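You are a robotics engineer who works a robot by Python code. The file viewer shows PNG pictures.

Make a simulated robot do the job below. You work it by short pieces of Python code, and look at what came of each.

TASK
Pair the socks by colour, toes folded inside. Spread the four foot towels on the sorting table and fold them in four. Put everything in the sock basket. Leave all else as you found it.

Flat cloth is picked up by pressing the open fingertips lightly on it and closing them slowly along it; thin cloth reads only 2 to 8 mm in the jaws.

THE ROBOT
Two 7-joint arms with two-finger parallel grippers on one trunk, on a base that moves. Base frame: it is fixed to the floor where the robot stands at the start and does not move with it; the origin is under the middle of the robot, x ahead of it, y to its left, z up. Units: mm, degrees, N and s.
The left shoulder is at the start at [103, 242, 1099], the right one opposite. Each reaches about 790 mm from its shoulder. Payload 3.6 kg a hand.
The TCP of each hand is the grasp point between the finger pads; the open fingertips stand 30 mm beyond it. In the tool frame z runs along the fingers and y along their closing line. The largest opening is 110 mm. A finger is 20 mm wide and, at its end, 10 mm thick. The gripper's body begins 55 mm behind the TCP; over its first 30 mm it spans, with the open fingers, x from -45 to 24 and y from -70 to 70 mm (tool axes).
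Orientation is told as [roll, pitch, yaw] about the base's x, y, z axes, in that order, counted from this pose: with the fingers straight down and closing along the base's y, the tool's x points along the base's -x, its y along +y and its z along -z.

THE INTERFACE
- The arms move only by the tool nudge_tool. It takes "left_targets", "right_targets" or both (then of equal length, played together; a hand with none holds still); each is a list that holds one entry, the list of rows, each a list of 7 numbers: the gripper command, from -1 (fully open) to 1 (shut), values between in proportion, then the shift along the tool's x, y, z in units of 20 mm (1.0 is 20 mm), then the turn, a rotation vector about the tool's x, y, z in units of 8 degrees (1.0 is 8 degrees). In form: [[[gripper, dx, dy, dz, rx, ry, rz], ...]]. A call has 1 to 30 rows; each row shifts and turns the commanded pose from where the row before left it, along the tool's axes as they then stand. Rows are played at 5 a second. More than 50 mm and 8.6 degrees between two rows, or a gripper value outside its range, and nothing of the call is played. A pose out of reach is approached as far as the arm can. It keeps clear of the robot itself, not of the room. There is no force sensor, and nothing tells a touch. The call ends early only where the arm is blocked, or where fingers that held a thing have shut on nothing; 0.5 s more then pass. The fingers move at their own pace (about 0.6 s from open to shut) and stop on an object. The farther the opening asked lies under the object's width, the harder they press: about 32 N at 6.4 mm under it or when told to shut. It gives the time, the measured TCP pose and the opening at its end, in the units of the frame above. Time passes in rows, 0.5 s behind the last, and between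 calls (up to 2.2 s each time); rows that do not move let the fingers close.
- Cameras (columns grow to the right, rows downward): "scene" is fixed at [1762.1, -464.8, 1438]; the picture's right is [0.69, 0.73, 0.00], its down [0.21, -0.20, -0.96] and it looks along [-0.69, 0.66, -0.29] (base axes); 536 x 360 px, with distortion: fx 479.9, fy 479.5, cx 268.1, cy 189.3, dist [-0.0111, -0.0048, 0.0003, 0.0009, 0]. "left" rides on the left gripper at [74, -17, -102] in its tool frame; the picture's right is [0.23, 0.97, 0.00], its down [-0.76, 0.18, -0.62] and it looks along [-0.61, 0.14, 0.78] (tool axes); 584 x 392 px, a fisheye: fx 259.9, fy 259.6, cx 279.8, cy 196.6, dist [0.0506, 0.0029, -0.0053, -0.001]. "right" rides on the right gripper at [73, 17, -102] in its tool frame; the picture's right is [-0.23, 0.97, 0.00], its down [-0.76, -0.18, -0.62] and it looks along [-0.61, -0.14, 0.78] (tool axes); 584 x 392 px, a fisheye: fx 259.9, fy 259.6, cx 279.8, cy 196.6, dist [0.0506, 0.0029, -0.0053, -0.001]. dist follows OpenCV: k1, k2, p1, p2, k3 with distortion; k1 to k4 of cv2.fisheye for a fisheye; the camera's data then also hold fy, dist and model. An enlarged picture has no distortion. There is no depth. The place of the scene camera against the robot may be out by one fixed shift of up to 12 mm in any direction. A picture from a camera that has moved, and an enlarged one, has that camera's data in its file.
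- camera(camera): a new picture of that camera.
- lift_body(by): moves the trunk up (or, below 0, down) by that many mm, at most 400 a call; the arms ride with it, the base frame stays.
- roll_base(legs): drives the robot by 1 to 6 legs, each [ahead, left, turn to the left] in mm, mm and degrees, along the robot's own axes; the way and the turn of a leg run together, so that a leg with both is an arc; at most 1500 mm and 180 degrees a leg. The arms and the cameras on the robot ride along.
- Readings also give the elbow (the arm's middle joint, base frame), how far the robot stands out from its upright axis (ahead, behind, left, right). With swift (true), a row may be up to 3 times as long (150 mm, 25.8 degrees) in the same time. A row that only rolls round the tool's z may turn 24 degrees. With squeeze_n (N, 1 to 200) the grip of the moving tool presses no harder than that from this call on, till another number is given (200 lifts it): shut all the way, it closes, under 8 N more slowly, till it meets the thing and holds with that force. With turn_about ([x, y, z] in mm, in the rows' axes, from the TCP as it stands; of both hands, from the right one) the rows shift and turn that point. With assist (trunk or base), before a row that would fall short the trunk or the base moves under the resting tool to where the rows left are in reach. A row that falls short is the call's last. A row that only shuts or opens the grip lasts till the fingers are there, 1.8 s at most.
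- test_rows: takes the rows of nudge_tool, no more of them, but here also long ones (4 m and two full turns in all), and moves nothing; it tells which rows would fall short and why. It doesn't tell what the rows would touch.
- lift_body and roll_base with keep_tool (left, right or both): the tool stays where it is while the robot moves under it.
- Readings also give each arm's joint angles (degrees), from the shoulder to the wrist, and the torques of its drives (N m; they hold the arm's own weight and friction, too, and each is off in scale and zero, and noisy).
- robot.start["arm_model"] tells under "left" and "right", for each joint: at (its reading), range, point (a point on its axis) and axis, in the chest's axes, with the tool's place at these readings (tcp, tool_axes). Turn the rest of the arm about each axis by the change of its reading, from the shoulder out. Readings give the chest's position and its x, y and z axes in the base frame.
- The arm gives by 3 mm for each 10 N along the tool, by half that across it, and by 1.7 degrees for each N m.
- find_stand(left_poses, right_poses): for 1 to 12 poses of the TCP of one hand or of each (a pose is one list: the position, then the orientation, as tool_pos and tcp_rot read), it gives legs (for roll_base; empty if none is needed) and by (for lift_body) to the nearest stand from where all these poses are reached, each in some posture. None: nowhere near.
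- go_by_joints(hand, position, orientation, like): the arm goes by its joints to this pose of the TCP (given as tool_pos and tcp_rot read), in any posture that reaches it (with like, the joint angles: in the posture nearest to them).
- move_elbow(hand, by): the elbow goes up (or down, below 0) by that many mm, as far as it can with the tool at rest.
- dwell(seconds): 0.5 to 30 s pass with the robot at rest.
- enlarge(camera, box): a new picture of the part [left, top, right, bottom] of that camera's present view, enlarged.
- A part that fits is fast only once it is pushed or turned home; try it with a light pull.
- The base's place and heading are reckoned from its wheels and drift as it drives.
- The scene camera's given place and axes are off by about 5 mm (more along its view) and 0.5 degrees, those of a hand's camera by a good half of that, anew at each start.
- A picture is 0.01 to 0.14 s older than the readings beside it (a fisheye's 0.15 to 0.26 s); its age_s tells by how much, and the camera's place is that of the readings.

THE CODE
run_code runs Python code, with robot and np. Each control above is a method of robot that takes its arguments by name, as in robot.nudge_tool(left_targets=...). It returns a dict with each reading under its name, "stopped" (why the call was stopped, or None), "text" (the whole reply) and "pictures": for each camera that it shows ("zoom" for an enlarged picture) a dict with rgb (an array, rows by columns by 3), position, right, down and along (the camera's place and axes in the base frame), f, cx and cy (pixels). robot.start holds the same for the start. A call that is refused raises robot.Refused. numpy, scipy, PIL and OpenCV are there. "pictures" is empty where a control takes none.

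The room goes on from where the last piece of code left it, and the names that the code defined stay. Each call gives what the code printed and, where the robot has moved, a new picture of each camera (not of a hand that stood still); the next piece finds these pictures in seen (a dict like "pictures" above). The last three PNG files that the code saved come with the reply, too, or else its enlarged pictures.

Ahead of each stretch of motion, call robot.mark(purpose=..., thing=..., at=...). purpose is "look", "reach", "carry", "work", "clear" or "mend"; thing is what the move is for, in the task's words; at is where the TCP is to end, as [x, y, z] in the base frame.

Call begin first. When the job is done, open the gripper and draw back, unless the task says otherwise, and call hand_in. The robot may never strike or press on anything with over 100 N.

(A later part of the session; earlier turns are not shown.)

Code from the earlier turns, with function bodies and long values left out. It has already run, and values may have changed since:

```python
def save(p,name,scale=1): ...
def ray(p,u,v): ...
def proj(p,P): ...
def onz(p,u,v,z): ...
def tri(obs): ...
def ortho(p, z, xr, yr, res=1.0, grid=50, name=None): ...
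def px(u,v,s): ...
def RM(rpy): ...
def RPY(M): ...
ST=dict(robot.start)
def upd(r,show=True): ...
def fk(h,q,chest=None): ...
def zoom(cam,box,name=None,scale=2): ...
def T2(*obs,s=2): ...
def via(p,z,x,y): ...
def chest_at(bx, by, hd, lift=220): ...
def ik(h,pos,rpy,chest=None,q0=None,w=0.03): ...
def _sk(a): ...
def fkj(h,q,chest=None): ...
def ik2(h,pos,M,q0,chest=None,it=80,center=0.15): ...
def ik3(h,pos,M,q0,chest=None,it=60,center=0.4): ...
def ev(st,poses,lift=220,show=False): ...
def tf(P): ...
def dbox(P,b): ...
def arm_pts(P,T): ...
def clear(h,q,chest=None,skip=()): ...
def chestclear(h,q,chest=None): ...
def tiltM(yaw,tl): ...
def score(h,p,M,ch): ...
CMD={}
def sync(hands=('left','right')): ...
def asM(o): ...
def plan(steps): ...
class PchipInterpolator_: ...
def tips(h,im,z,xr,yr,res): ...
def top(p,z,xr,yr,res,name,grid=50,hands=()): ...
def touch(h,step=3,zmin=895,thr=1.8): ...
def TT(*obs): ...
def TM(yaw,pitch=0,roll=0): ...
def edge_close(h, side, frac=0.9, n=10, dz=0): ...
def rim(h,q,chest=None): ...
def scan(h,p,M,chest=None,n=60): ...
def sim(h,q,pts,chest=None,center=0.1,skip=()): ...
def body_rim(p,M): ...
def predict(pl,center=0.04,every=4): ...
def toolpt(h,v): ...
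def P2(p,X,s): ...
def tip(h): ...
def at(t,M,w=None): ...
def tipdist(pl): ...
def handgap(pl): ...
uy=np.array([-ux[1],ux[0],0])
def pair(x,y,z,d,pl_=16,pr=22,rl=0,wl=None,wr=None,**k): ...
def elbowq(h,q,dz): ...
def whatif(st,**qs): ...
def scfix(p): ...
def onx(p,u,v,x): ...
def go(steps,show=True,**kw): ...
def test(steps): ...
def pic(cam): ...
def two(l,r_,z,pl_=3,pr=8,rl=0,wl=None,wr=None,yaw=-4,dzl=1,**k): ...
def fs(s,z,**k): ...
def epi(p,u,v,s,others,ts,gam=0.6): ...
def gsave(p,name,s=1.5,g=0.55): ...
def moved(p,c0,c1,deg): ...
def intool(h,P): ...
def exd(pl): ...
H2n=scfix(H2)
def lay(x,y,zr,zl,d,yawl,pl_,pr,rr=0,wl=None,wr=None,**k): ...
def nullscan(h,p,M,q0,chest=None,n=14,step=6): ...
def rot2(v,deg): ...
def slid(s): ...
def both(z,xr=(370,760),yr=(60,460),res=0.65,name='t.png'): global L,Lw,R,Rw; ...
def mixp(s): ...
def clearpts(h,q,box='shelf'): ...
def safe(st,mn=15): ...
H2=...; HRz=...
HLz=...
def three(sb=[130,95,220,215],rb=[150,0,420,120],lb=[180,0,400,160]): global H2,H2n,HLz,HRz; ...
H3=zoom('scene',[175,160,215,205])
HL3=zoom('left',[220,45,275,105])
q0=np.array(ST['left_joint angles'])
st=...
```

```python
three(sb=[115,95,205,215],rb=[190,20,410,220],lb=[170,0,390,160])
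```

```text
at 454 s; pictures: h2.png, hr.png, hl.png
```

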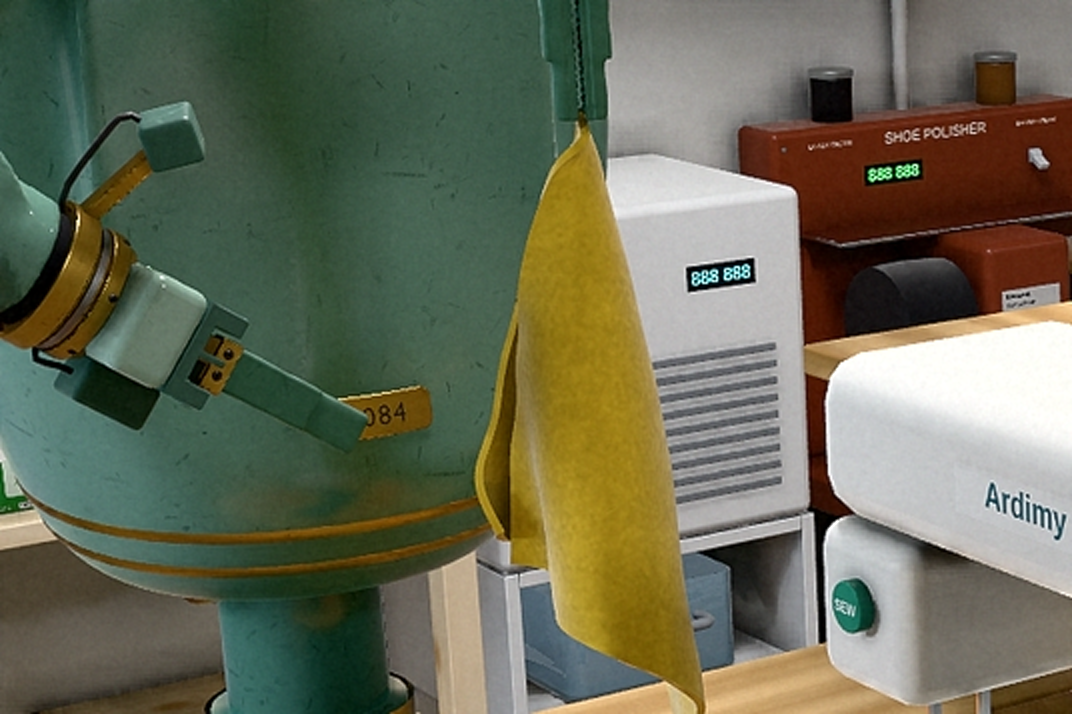

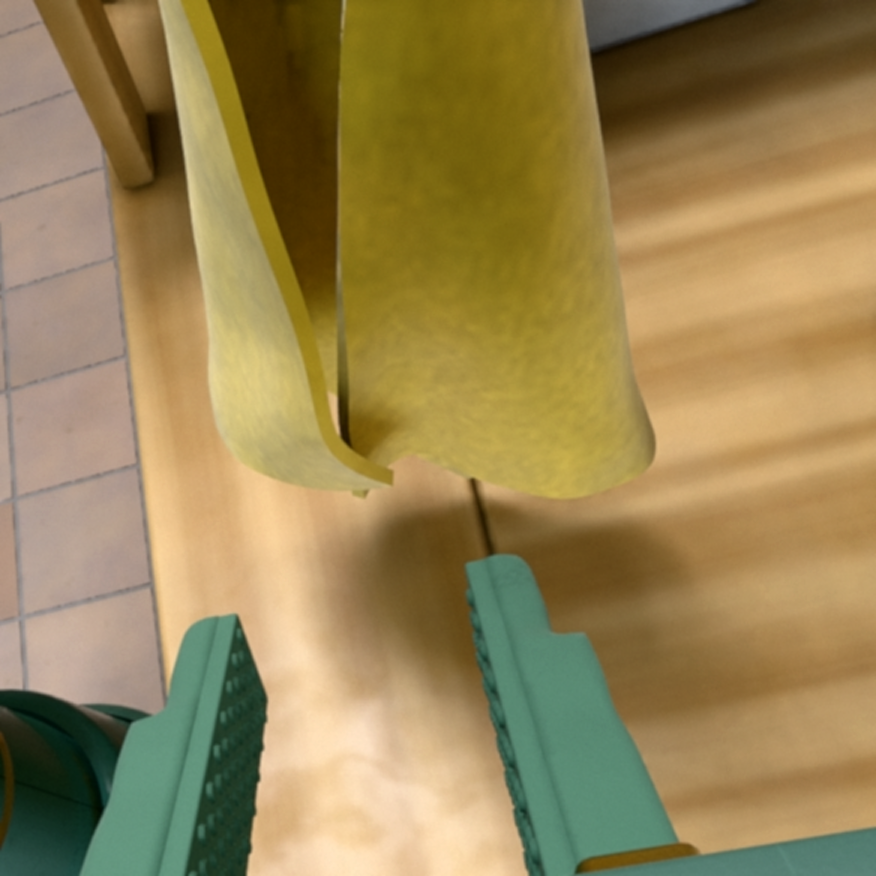

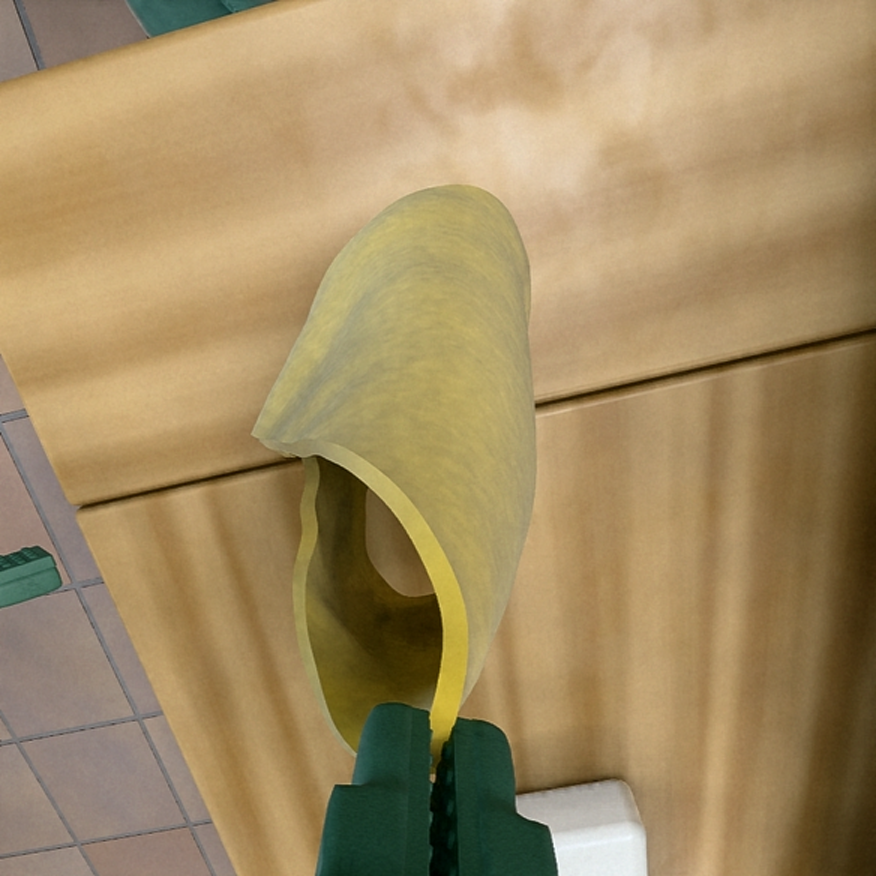

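```python
ox,oy=15,12
def rr(u,v): return (HRz,u-ox,v-oy,1.5)
print('tip',TT(rr(392,478),(H2n,503,540,2)),TT(rr(392,478),(HLz,290,456,1.5)))
print('bulge',TT(rr(335,440),(H2n,478,480,2)),TT(rr(335,440),(HLz,254,434,1.5)),TT((H2n,478,480,2),(HLz,254,434,1.5)))
print('N',TT(rr(345,445),(H2n,513,563,2)))
def curve(pa,ptsa,sa,pb,ptsb,sb):
    # match points of curve a to polyline b
    B=np.array(ptsb,float);s=np.r_[0,np.cumsum(np.linalg.norm(np.diff(B,axis=0),axis=1))];ss=np.linspace(0,s[-1],200);B=np.stack([np.interp(ss,s,B[:,i]) for i in (0,1)],1)
    for u,v in ptsa:
        r=[TT((pa,u,v,sa),(pb,b[0],b[1],sb)) for b in B];i=int(np.argmin([x[1][0] for x in r]));print((u,v),r[i])
print('F edge')
curve(HRz,[(u-ox,v-oy) for u,v in [(392,478),(365,468),(335,440),(315,370),(285,280),(250,170)]],1.5,H2n,[(503,540),(490,515),(478,480),(485,445),(500,400),(505,360),(518,310),(525,230)],2)
print('N edge')
curve(HRz,[(u-ox,v-oy) for u,v in [(345,440),(341,350),(338,250),(340,100)]],1.5,H2n,[(513,563),(511,500),(512,440),(517,380),(518,310),(525,230)],2)
print('right tip px',(proj(H2n,tip('right'))+.5)*2,(proj(HRz,[toolpt('right',[10,19.8,30]),toolpt('right',[10,-19.8,30])])+.5)*1.5)
for u,v in [(254,434),(320,285),(400,200),(460,185)]: print([onz(HLz,*px(u,v,1.5),z).round() for z in (1040,1000)])
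print('N hem',[onz(HRz,*px(u-ox,v-oy,1.5),z).round() for u,v,z in [(410,455,1010),(480,480,1005),(570,497,995),(655,450,985)]])
```

```text
tip (array([ 510.4,  233.8, 1017.7]), [0.8, 0.8]) (array([ 515.2,  221.2, 1038. ]), [4.7, 4.7])
bulge (array([ 498.9,  228.4, 1048. ]), [0.6, 0.6]) (array([ 503.6,  217.2, 1063.7]), [3.7, 3.7]) (array([ 510.2,  217.9, 1052.1]), [3.3, 3.3])
N (array([ 497.5,  252.2, 1003.6]), [7.9, 7.9])
F edge
(377, 466) (array([ 510.6,  229.7, 1024.8]), [0.0, 0.0])
(350, 456) (array([ 504.2,  229.5, 1032.8]), [0.1, 0.1])
(320, 428) (array([ 499.1,  228.2, 1048.9]), [0.1, 0.1])
(300, 358) (array([ 499.8,  234. , 1067.7]), [0.1, 0.1])
(270, 268) (array([ 499.3,  242.8, 1085.5]), [0.2, 0.2])
(235, 158) (array([ 499.6,  248. , 1107.6]), [0.1, 0.1])
N edge
(330, 428) (array([ 500.6,  244.7, 1027.4]), [0.1, 0.1])
(326, 338) (array([ 506.8,  243.7, 1060.7]), [0.0, 0.0])
(323, 238) (array([ 512.2,  244.4, 1087. ]), [0.0, 0.0])
(325, 88) (array([ 519.4,  243.8, 1116.8]), [0.0, 0.0])
right tip px [327.79400772 425.29586982] [[449.55226261 549.56372132]
 [226.73760393 597.36207826]]
[array([ 510.,  212., 1040.]), array([ 514.,  203., 1000.])]
[array([ 475.,  249., 1040.]), array([ 475.,  245., 1000.])]
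[array([ 461.,  280., 1040.]), array([ 460.,  279., 1000.])]
[array([ 462.,  299., 1040.]), array([ 461.,  300., 1000.])]
N hem [array([ 518.,  246., 1010.]), array([ 536.,  234., 1005.]), array([561., 225., 995.]), array([593., 239., 985.])]
at 454 s; pictures: none, as the robot has not moved
```

```python
az=118;Mr=TM(az-180,55,0);a=np.array([np.cos(np.radians(az)),np.sin(np.radians(az)),0]);l=np.array([-a[1],a[0],0])
E=np.array([499,229,1055.]);tg=E+l*13+a*25+[0,0,-17];print(tg)
st=[dict(R=at(tg-Mr[:,2]*48,Mr,38),v=18,va=6)]
if safe(st+[dict(R=at(tg,Mr,38))]):
    go(st)
    HRp=HRz
    three(sb=[115,95,205,215],rb=[200,50,400,230],lb=[130,0,350,160])
```

```text
[ 475.78489222  244.97055951 1038.        ]
right rows 8 clear (183, 'table', 8) chest 145 margin 17 err 0.0 end q [ 72  40 -92 106 -73  64 -94] elb [ 414. -156. 1225.]
every row is in reach
t 456.6 right [507.2, 191.0, 1083.7] [-0.9, 55.5, -62.3] w 39.6 off [1.4 2.4 1. ] q [75, 44, -89, 104, -71, 72, -100] elb [ 406. -172. 1241.] clear [189, 'head']
at 457 s; pictures: scene, right, h2.png, hr.png, hl.png
```

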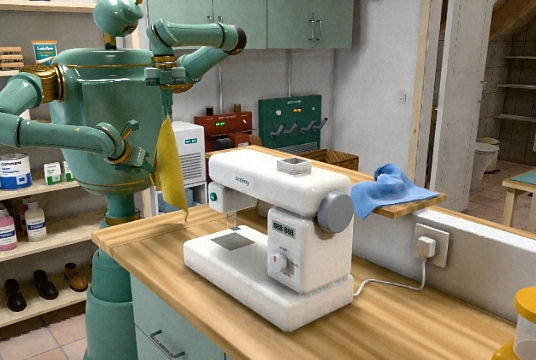

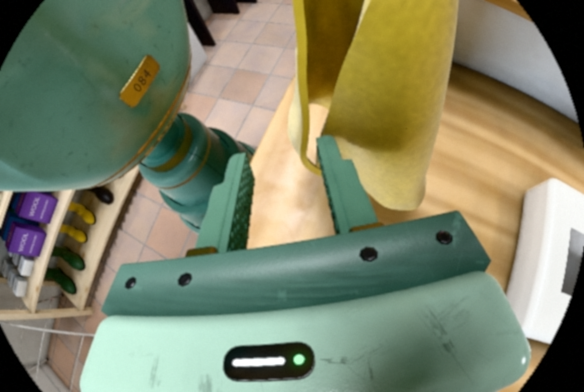

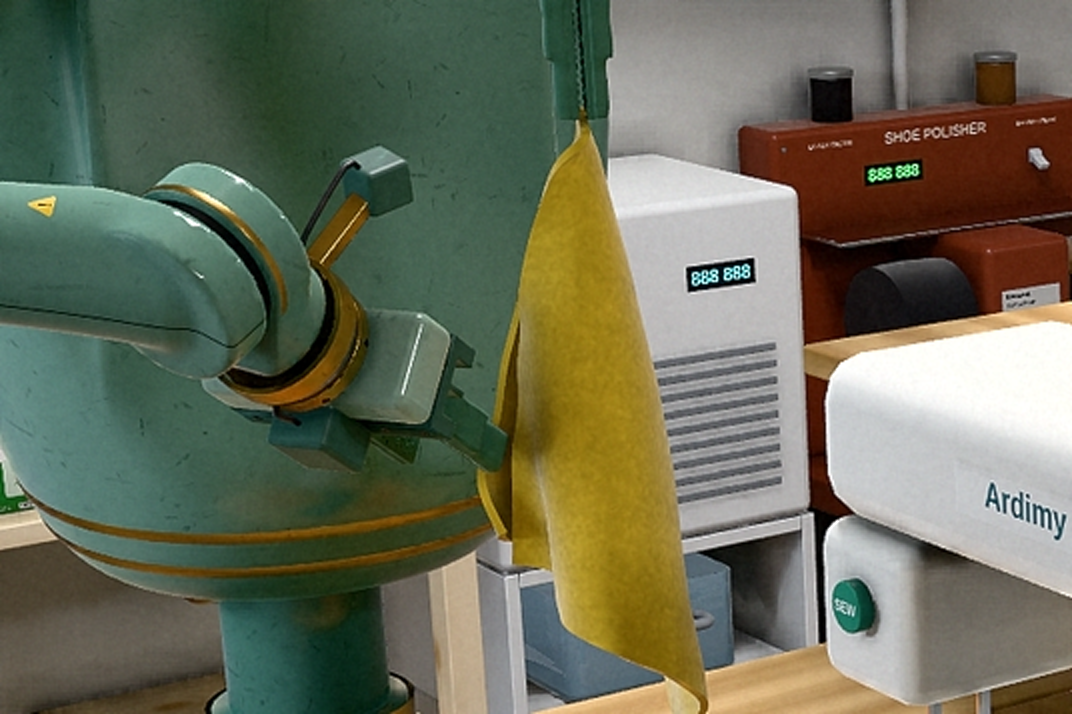

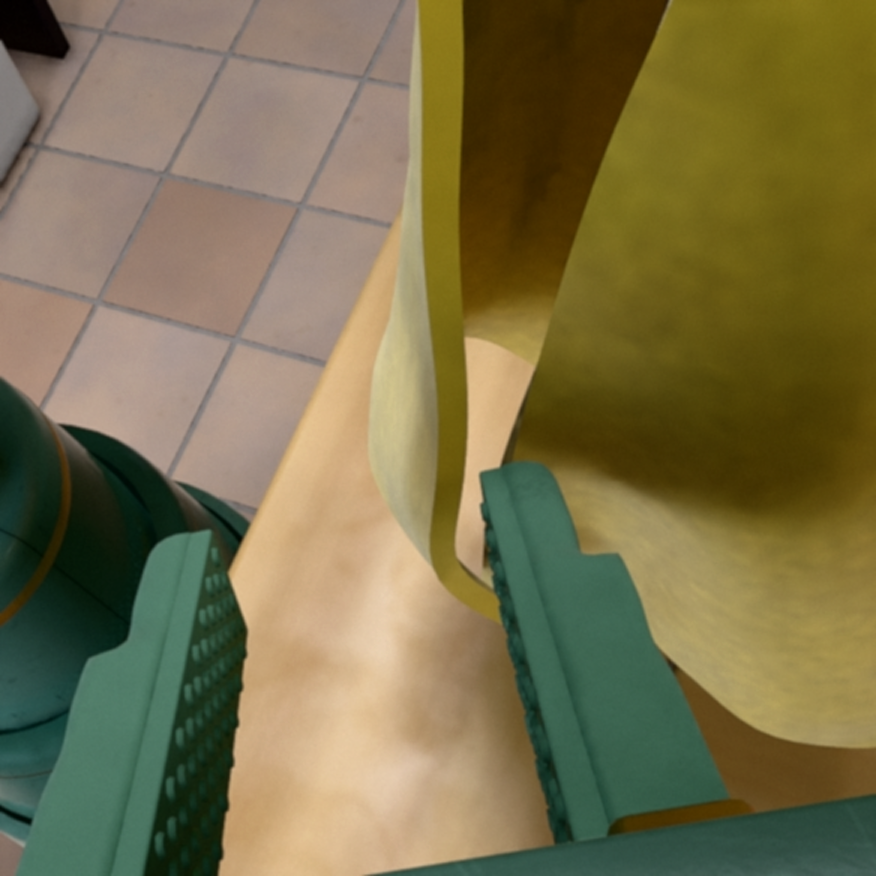

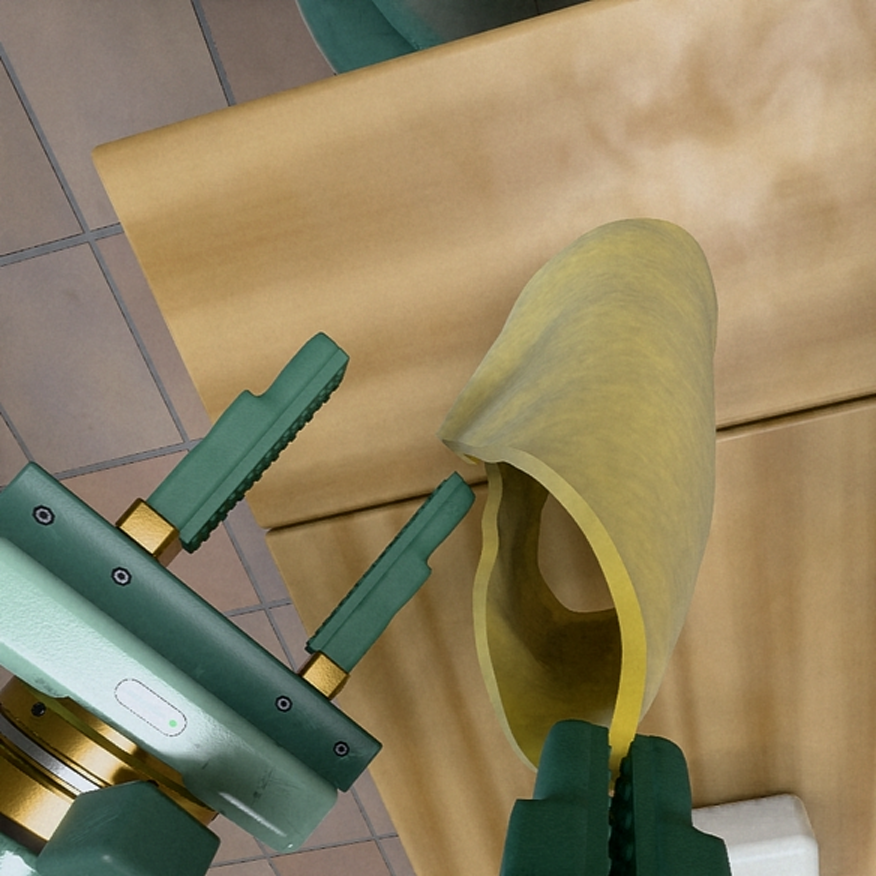

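```python
tg=tg-l*2.5
go([dict(R=at(tg-Mr[:,2]*36,Mr,38),n=1),dict(R=at(tg,Mr,38),v=10)])
three(sb=[115,95,205,215],rb=[200,50,400,230],lb=[130,0,350,160])
```

```text
t 458.9 right [490.5, 225.6, 1056.4] [-0.8, 55.4, -62.4] w 39.6 off [1.  1.2 1.2] q [72, 40, -91, 105, -74, 65, -94] elb [ 416. -153. 1222.] clear [184, 'table']
at 460 s; pictures: scene, right, h2.png, hr.png, hl.png
```

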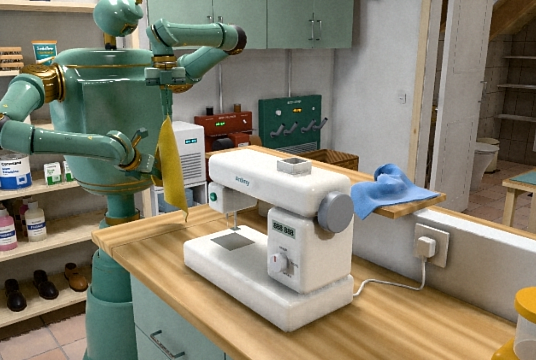

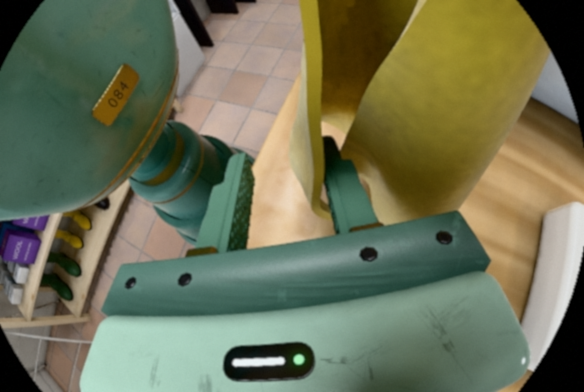

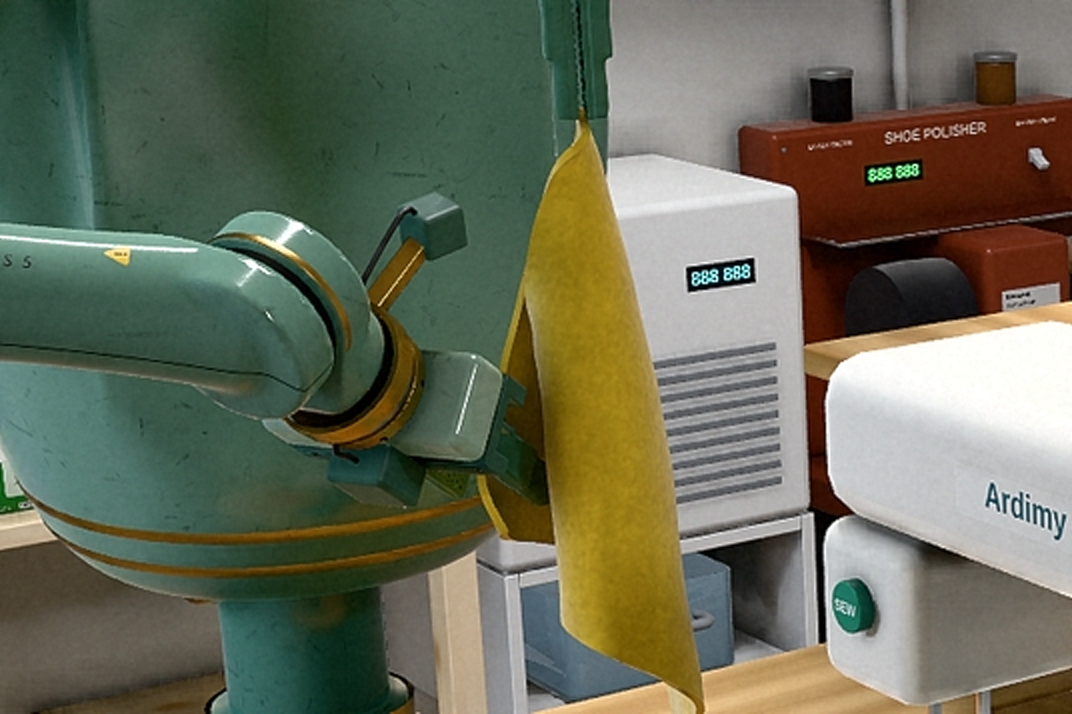

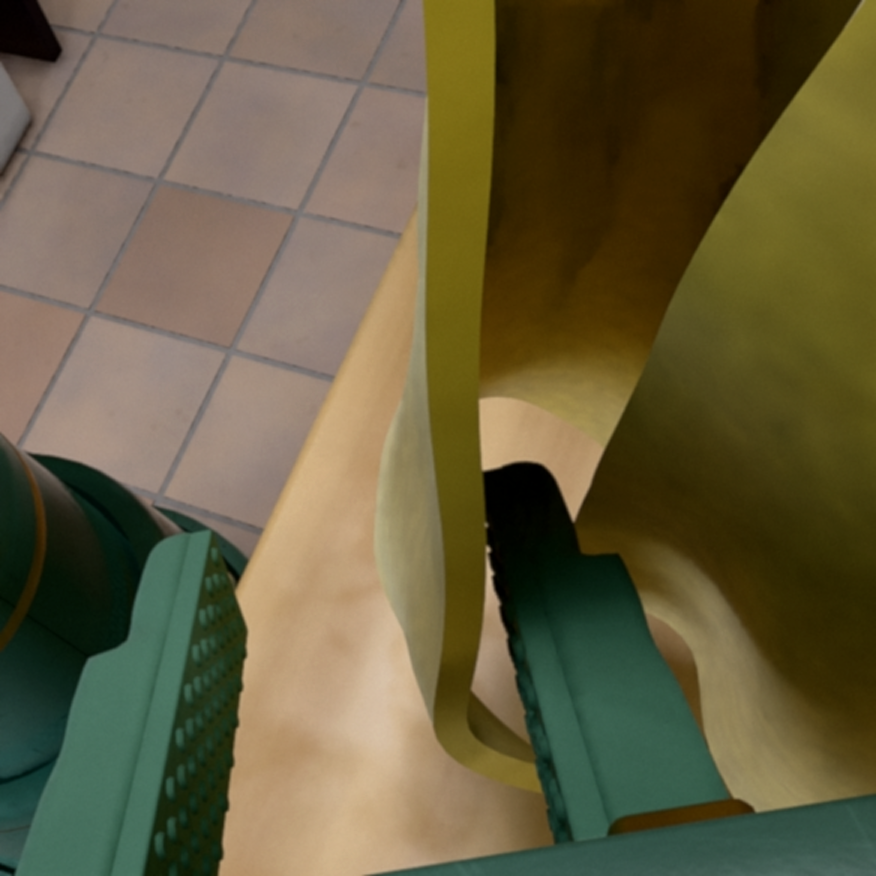

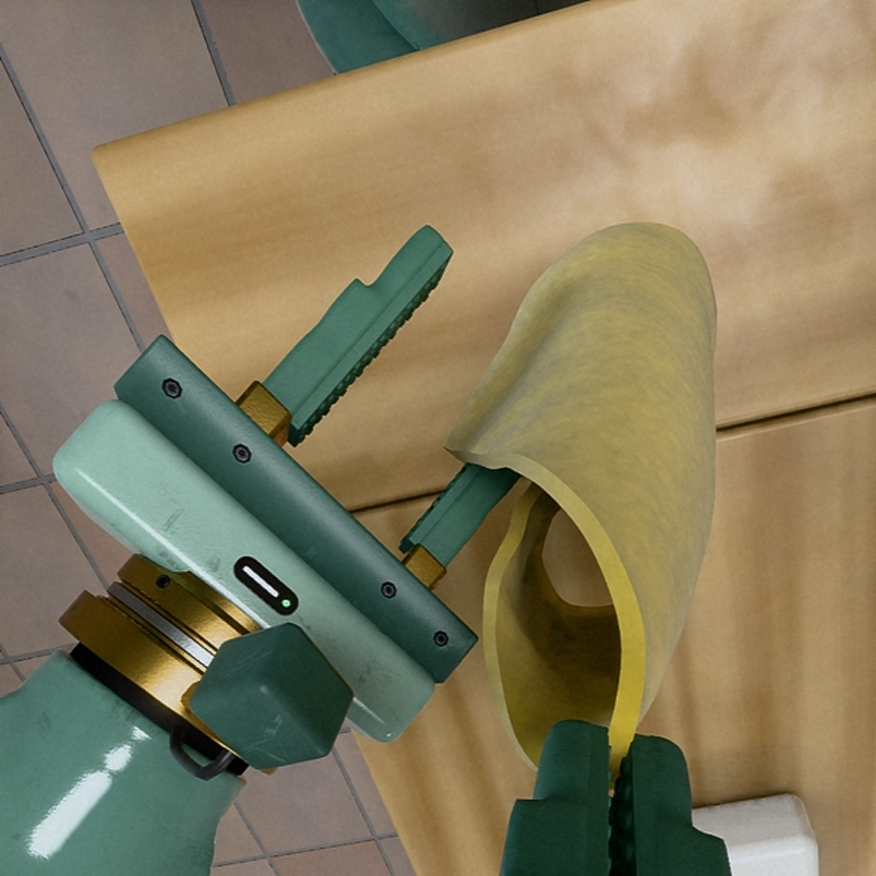

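```python
go([dict(R=(CMD['right']['p']-l*10-a*3,None,0),n=6),dict(R=(None,None,0),n=1)])
HRz=zoom('right',[200,50,400,240]);gsave(HRz,'hr.png',1.2,1)
print(tip('left'),tip('right'),np.linalg.norm(tip('left')-toolpt('right',[10,0,-3])))
```

```text
t 461.5 right [500.6, 228.1, 1056.7] [0.1, 55.2, -61.6] w 3.2 off [0.8 1.6 1.5] q [72, 38, -90, 103, -73, 66, -95] elb [ 420. -148. 1222.] clear [185, 'table']
[ 548.  268. 1236.] [ 488.23015182  248.19011126 1038.        ] 180.15782780184526
at 462 s; pictures: scene, right, hr.png
```

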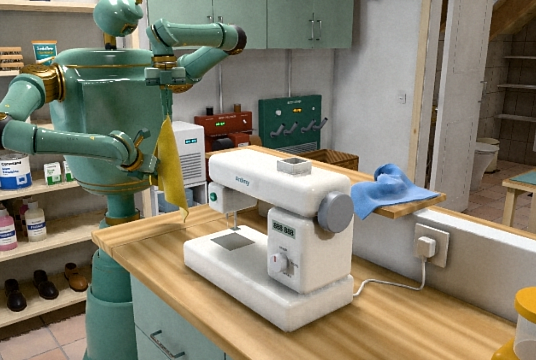

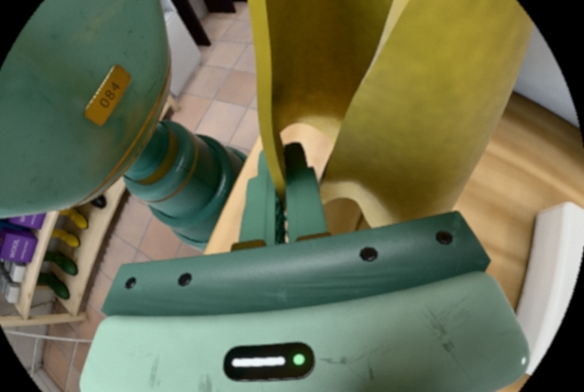

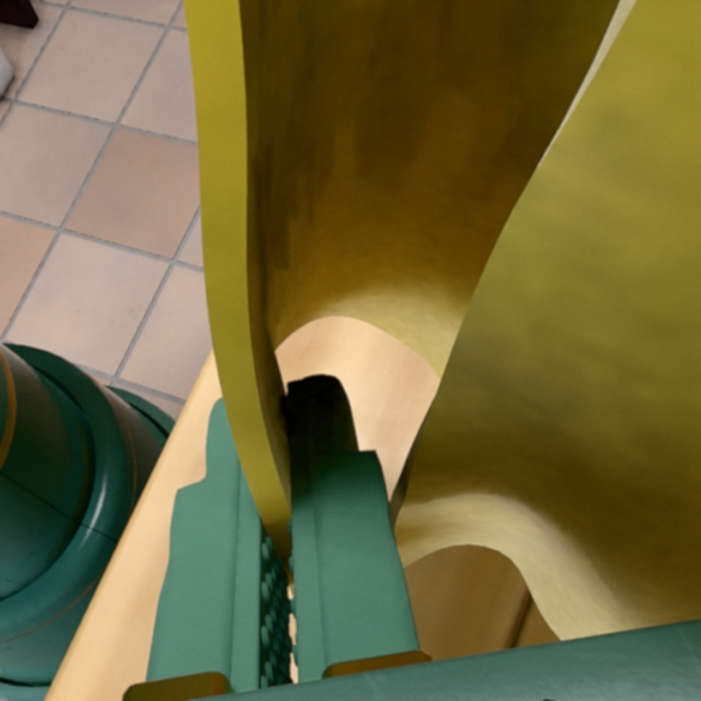

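```python
st=[dict(L=at([565,285,1232],TM(5,0,0)),R=at([520,205,1058],TM(-72,52,0)),v=24),
    dict(L=at([600,310,1212],TM(45,2,0)),R=at([572,160,1110],TM(-84,42,0)),v=24),
    dict(L=at([650,322,1178],TM(80,5,0)),R=at([638,142,1140],TM(-92,32,0)),v=22),
    dict(L=at([695,320,1150],TM(87,6,0)),R=at([684,135,1122],TM(-93.3,28,0)),v=18)]
pl=plan(st)
def exd(pl,e=(10,0,-8)):
    return [round(float(np.linalg.norm((a+Ma@[0,0,30])-(b+Mb@np.array(e))))) for a,Ma,b,Mb in zip(pl['left']['P'],pl['left']['M'],pl['right']['P'],pl['right']['M'])]
print(exd(pl),handgap(pl))
if safe(st) and max(exd(pl))<194:
    robot.mark(purpose='work',thing='yellow foot towel',at=[690,227,1165])
    go(st)
    three(sb=[130,120,250,260],rb=[150,0,430,220],lb=[150,0,430,200])
```

```text
[180, 179, 178, 178, 179, 180, 180, 179, 179, 180, 181, 183, 184, 185, 188, 190, 192, 193, 194, 195] 75.0
left rows 19 clear (77, 'head', 19) chest 101 margin 15 err 0.0 end q [ 101   18  -94   73 -111  104  -68] elb [ 519.  572. 1359.]
right rows 19 clear (113, 'head', 19) chest 156 margin 36 err 0.0 end q [ 96  36 -95  82 -89  80 -72] elb [ 445. -139. 1329.]
every row is in reach
at 462 s; pictures: scene
```

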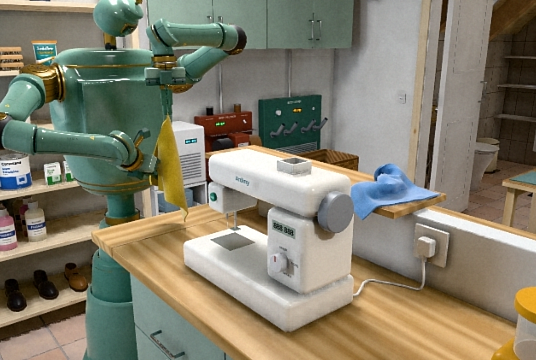

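```python
st[2]=dict(L=at([650,320,1178],TM(80,5,0)),R=at([638,144,1140],TM(-92,32,0)),v=22)
st[3]=dict(L=at([695,317,1150],TM(87,6,0)),R=at([684,138,1122],TM(-93.3,28,0)),v=18)
print(exd(plan(st)))
if safe(st):
    robot.mark(purpose='work',thing='yellow foot towel',at=[690,227,1165])
    go(st)
    three(sb=[130,120,250,260],rb=[150,0,430,220],lb=[150,0,430,200])
```

```text
[180, 179, 178, 178, 179, 180, 180, 179, 179, 180, 182, 183, 183, 184, 185, 187, 188, 189, 189, 189]
left rows 19 clear (77, 'head', 19) chest 101 margin 15 err 0.0 end q [ 101   18  -94   73 -111  104  -68] elb [ 519.  569. 1359.]
right rows 19 clear (111, 'head', 19) chest 156 margin 36 err 0.0 end q [ 96  36 -95  82 -89  80 -72] elb [ 446. -137. 1329.]
every row is in reach
t 466.4 left [694.1, 321.2, 1180.6] [-0.7, 5.6, 86.6] w 2.3 off [-1.1  1.1  0.8] q [101, 18, -93, 74, -112, 104, -67] elb [ 519.  571. 1360.] clear [80, 'head']
t 466.4 right [684.7, 125.4, 1149.0] [-0.4, 28.2, -93.6] w 3.0 off [1.5 1.5 0.5] q [96, 35, -95, 81, -89, 80, -72] elb [ 447. -135. 1330.] clear [109, 'head']
at 468 s; pictures: scene, right, left, h2.png, hr.png, hl.png
```

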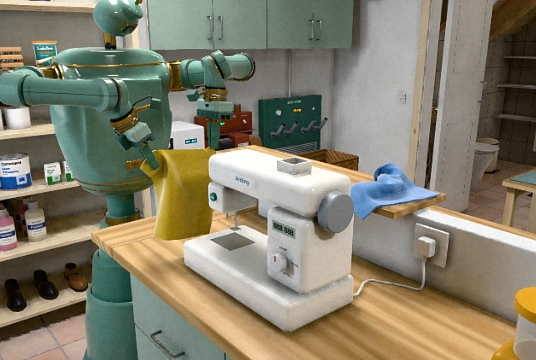

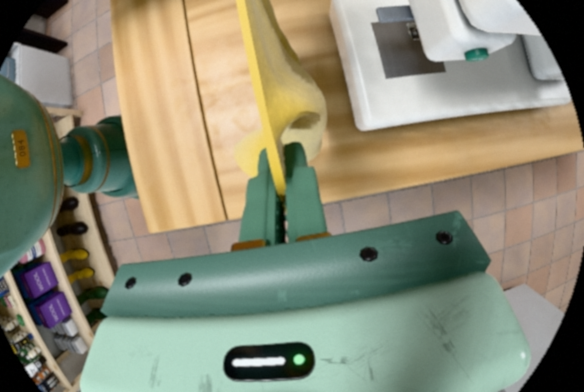

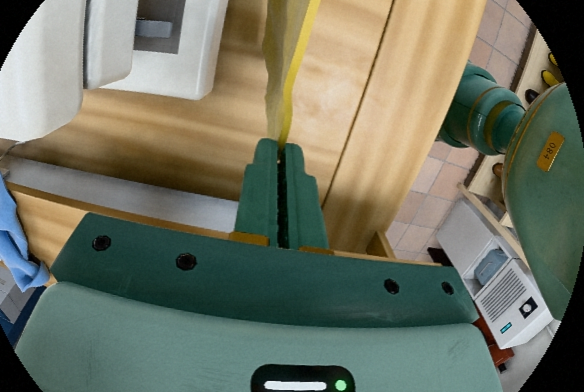

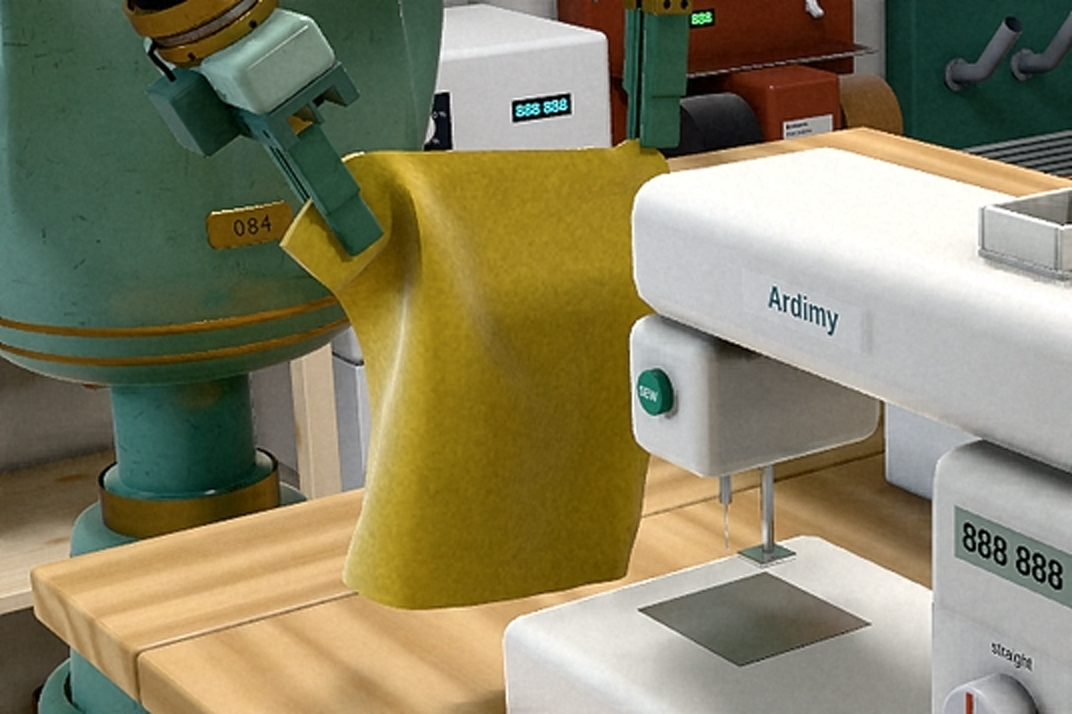

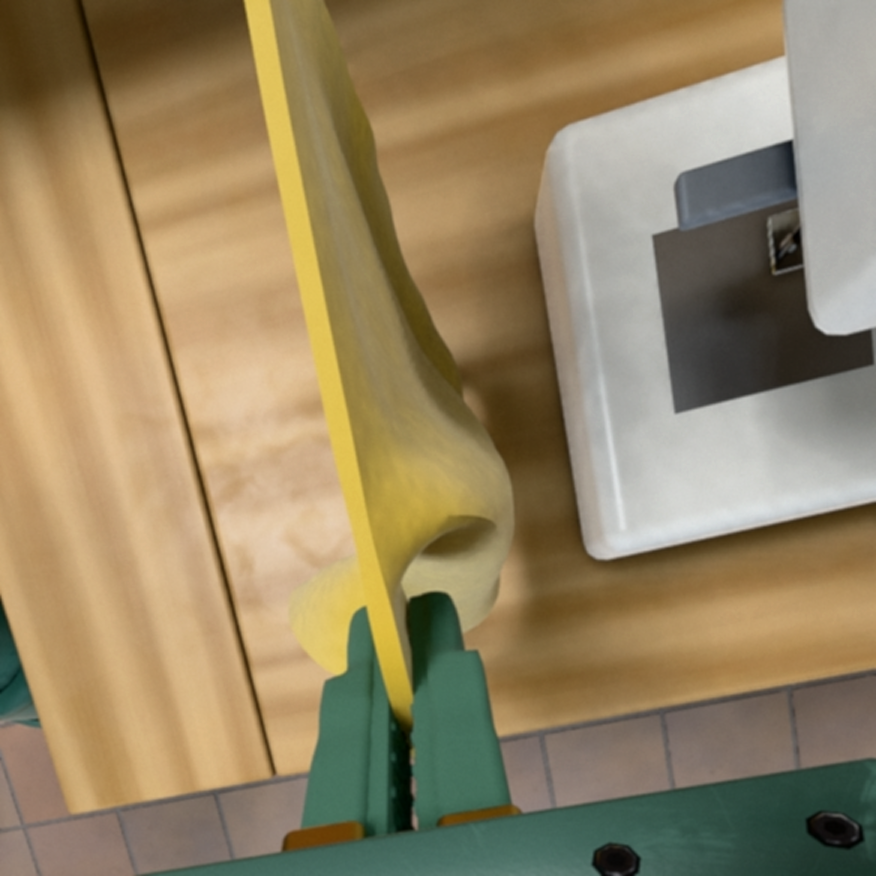

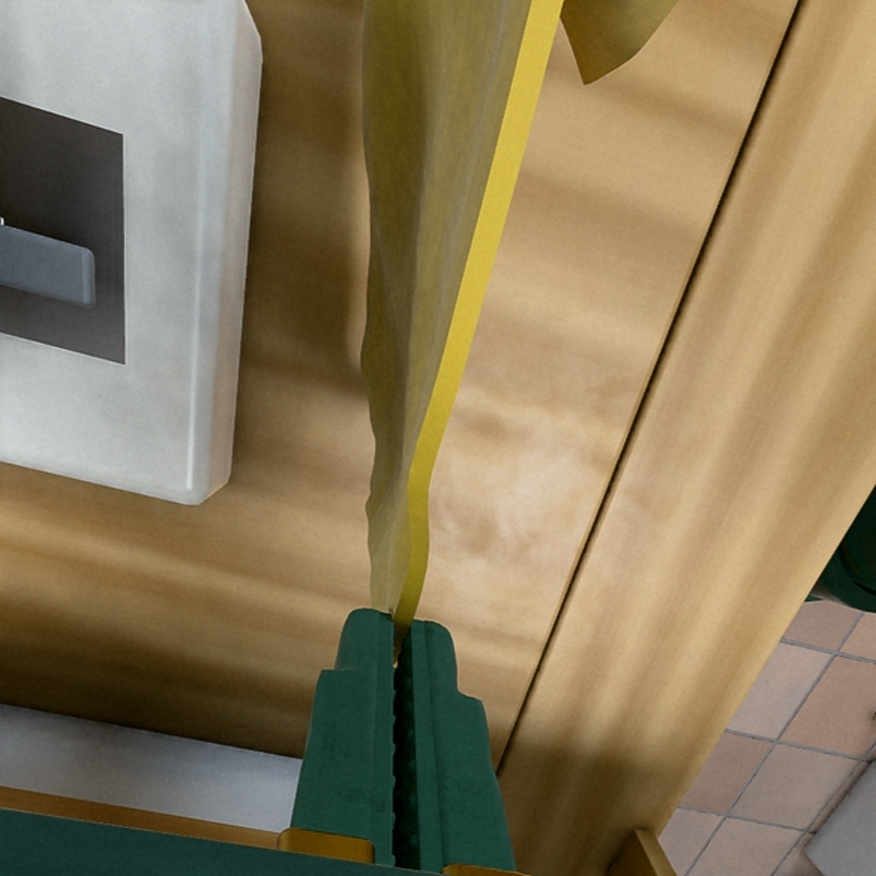

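```python
def hold(x,y,zl,d,pl_,pr,dz=10,e=(10,0,-8),wl=None,wr=None,rl=0,**k):
    # left tips and right jaw exit d apart along uy; exit dz above left tips
    c=np.array([x,y,zl],float);Ml=TM(86.7,pl_,rl);Mr=TM(-93.3,pr,-rl)
    ex=c-uy*np.sqrt(d*d-dz*dz)/2+[0,0,dz]
    return dict(L=at(c+uy*np.sqrt(d*d-dz*dz)/2,Ml,wl),R=(ex-Mr@np.array(e,float),Mr,wr),**k)
st=[hold(620,220,1150,188,22,-6,v=16,va=5)]
pl=plan(st);print(exd(pl),handgap(pl))
if safe(st):
    go(st)
    three(sb=[110,120,230,260],rb=[150,0,430,220],lb=[150,0,430,200])
```

```text
[189, 188, 188, 188, 188, 188, 188, 188] 53.0
left rows 7 clear (77, 'head', 0) chest 159 margin 41 err 0.0 end q [  92   33  -82   98 -108   93  -53] elb [ 497.  650. 1316.]
right rows 7 clear (111, 'head', 0) chest 174 margin 36 err 0.0 end q [ 112   27 -111   97 -107   98  -55] elb [ 455.  -98. 1403.]
every row is in reach
t 472.5 left [625.5, 325.9, 1178.2] [-0.4, 21.6, 86.7] w 2.3 off [-0.6  1.   0.4] q [92, 33, -81, 99, -109, 93, -53] elb [ 497.  651. 1315.] clear [128, 'head']
t 472.5 right [615.1, 117.5, 1154.0] [-0.4, -6.0, -93.3] w 3.0 off [1.1 2.  0.9] q [113, 27, -112, 96, -105, 97, -55] elb [ 456.  -94. 1407.] clear [138, 'head']
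at 474 s; pictures: scene, right, left, h2.png, hr.png, hl.png
```

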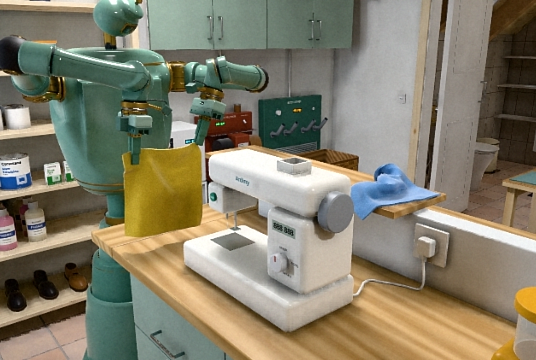

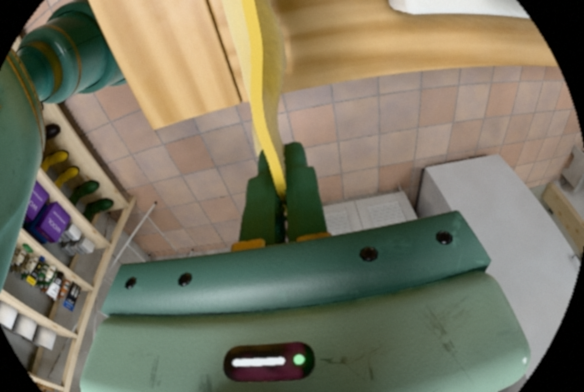

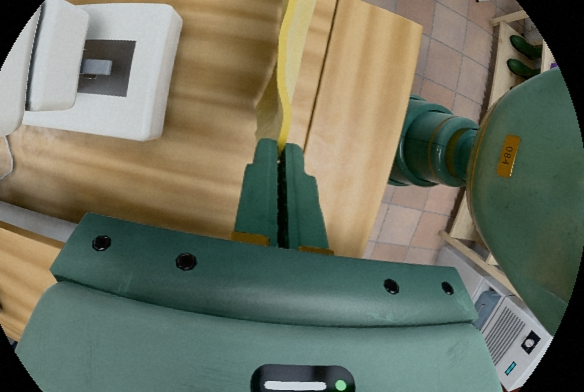

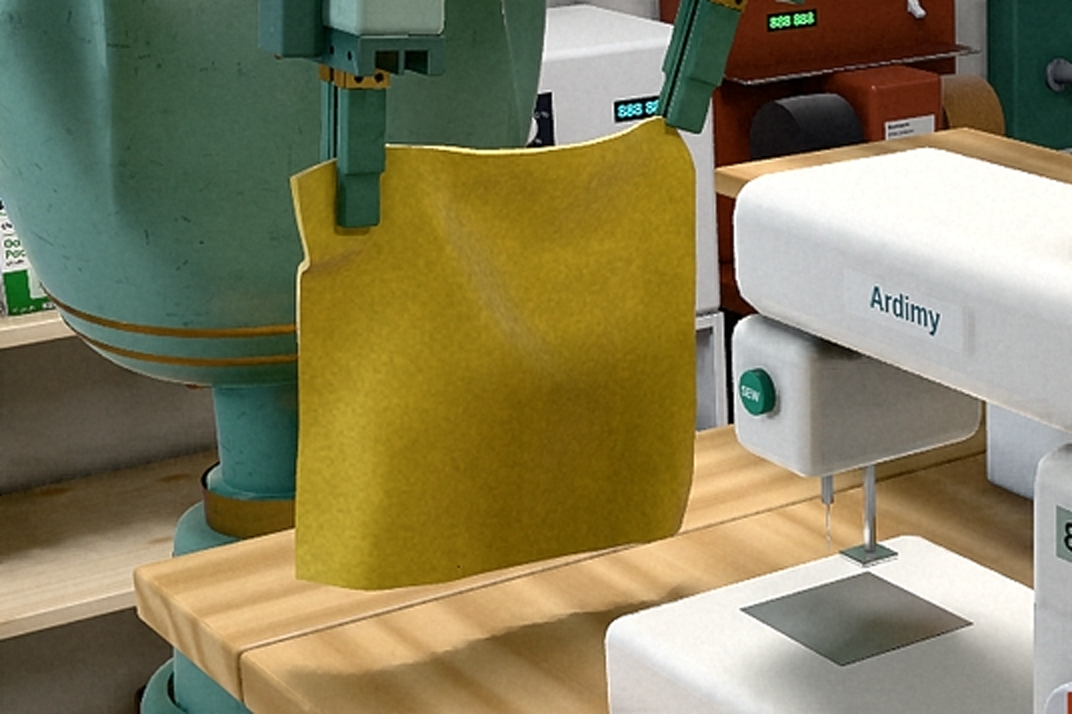

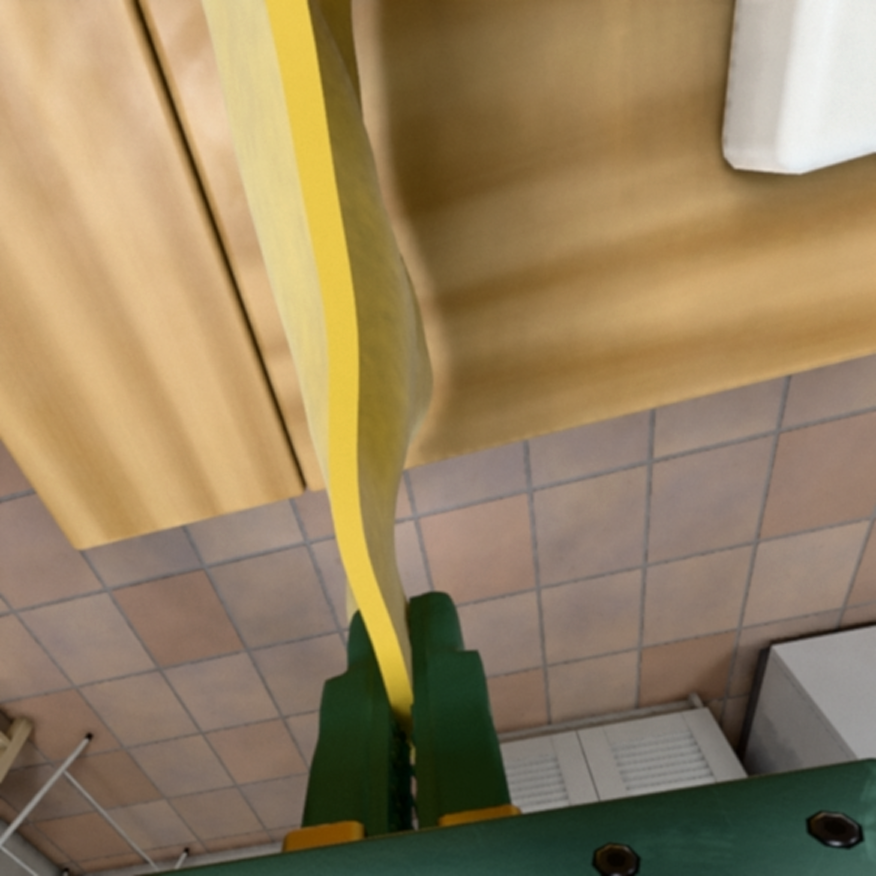

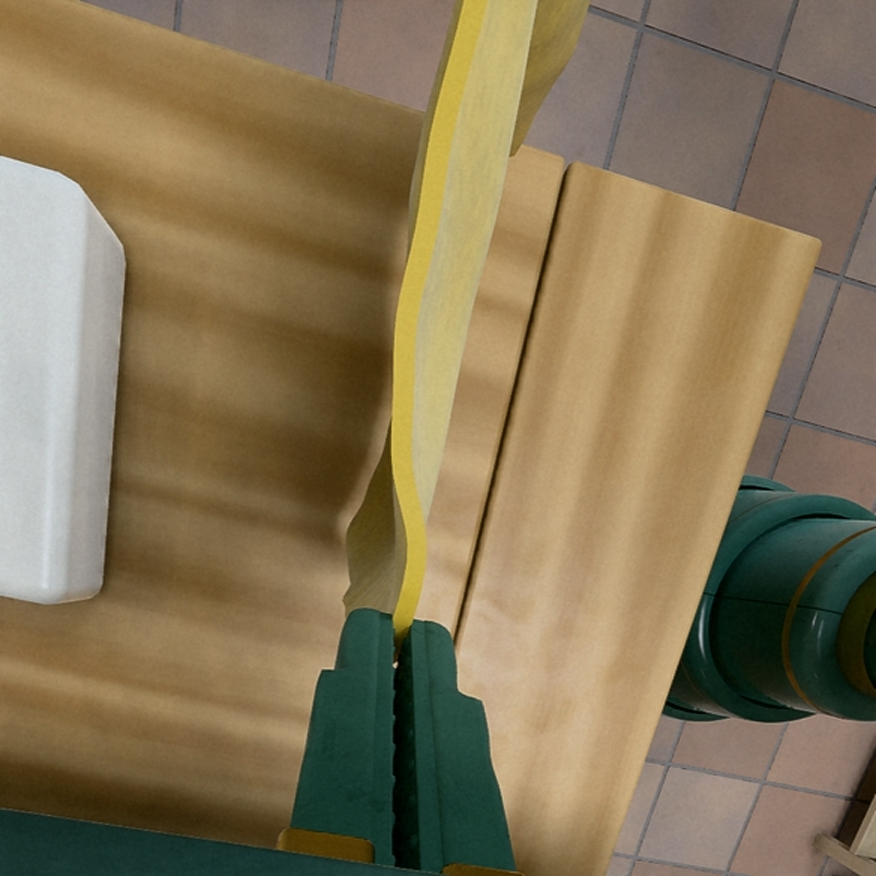

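```python
print(TT((H2n,296,579,2),(HLz,515,155,1.5)),TT((H2n,296,579,2),(HRz,345-14,612-12,1.5)),TT((H2n,680,535,2),(HLz,345,600,1.5)))
stA=[hold(708,220,1140,192,22,-6,v=18)]
stB=[hold(690,221,1116,192,22,-6,v=12),hold(660,223,1092,192,22,-6,v=14),hold(570,228,1000,192,19,-4,v=20),hold(505,232,932,192,16,-2,dz=10,v=20),hold(480,234,905,192,15,0,dz=16,v=12)]
print(stB[-1]['R'][0]+stB[-1]['R'][1][:,2]*30)
whatif(stA+stB,left=ST['left_joint angles'])
whatif(stA+stB,left=list(elbowq('left',ST['left_joint angles'],110)))
```

```text
(array([581.2,  86.8, 922.8]), [2.6, 2.6]) (array([574. ,  56.1, 948.8]), [35.1, 35.1]) (array([633.2, 313.1, 904.7]), [10.0, 10.0])
[473.91743458 128.5091278  883.        ]
left rows 27 clear (17, 'shelf', 27) chest 93 margin 22 err 0.0 end q [  65   36  -99  116 -142   75  -26] elb [ 458.  665. 1188.]
right rows 27 clear (74, 'head', 6) chest 108 margin 26 err 0.0 end q [  81   32 -120  115 -138   74  -18] elb [ 446. -121. 1247.]
left rows 27 clear (46, 'shelf', 27) chest 93 margin 16 err 0.0 end q [  92   25 -131  116 -128   46    0] elb [ 511.  614. 1295.]
right rows 27 clear (74, 'head', 6) chest 108 margin 26 err 0.0 end q [  81   32 -120  115 -138   74  -18] elb [ 446. -121. 1247.]
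at 474 s; pictures: none, as the robot has not moved
```

```python
robot.mark(purpose='carry',thing='yellow foot towel',at=[480,234,925])
if safe(stA):
    go(stA)
    upd(robot.move_elbow(hand='left',by=120),False)
    stB[-1]=hold(480,234,903,192,15,0,dz=22,v=12)
    if safe(stB,25):
        go(stB)
        both(881,xr=(370,760))
        H2=zoom('scene',[110,185,230,260]);gsave(H2,'h2.png',2,1)
```

```text
left rows 5 clear (54, 'head', 5) chest 175 margin 46 err 0.0 end q [  92   24  -84   72 -106   95  -72] elb [ 515.  602. 1318.]
right rows 5 clear (75, 'head', 5) chest 154 margin 33 err 0.0 end q [ 108   17 -114   69 -103   98  -72] elb [ 481.  -44. 1385.]
every row is in reach
t 475.4 left [713.4, 327.7, 1168.8] [-0.4, 21.7, 86.6] w 2.3 off [-0.8  0.8  1. ] q [93, 24, -84, 73, -106, 95, -71] elb [ 515.  605. 1320.] clear [58, 'head']
t 475.4 right [702.9, 115.2, 1143.2] [-0.3, -6.1, -93.3] w 3.0 off [1.  1.7 0.1] q [108, 16, -115, 69, -103, 98, -72] elb [ 481.  -41. 1387.] clear [74, 'head']
left rows 22 clear (51, 'head', 2) chest 93 margin 0 err 0.0 end q [ 101   15 -143  116 -126   31   15] elb [ 522.  567. 1339.]
right rows 22 clear (75, 'head', 0) chest 107 margin 26 err 0.0 end q [  82   32 -121  116 -137   74  -17] elb [ 448. -121. 1251.]
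every row is in reach
t 482.2 left [486.5, 338.6, 931.0] [-0.7, 14.8, 86.6] w 2.3 off [ 0.6  1.6 -1. ] q [90, 26, -129, 116, -130, 48, -1] elb [ 508.  619. 1286.] clear [43, 'shelf']
t 482.2 right [473.7, 130.3, 919.3] [-0.5, 0.2, -93.3] w 3.0 off [-0.2  1.5  2.3] q [84, 31, -122, 116, -135, 72, -16] elb [ 451. -117. 1258.] clear [92, 'table']
at 482 s; pictures: scene, right, left, tmp.png, t.png, h2.png
```

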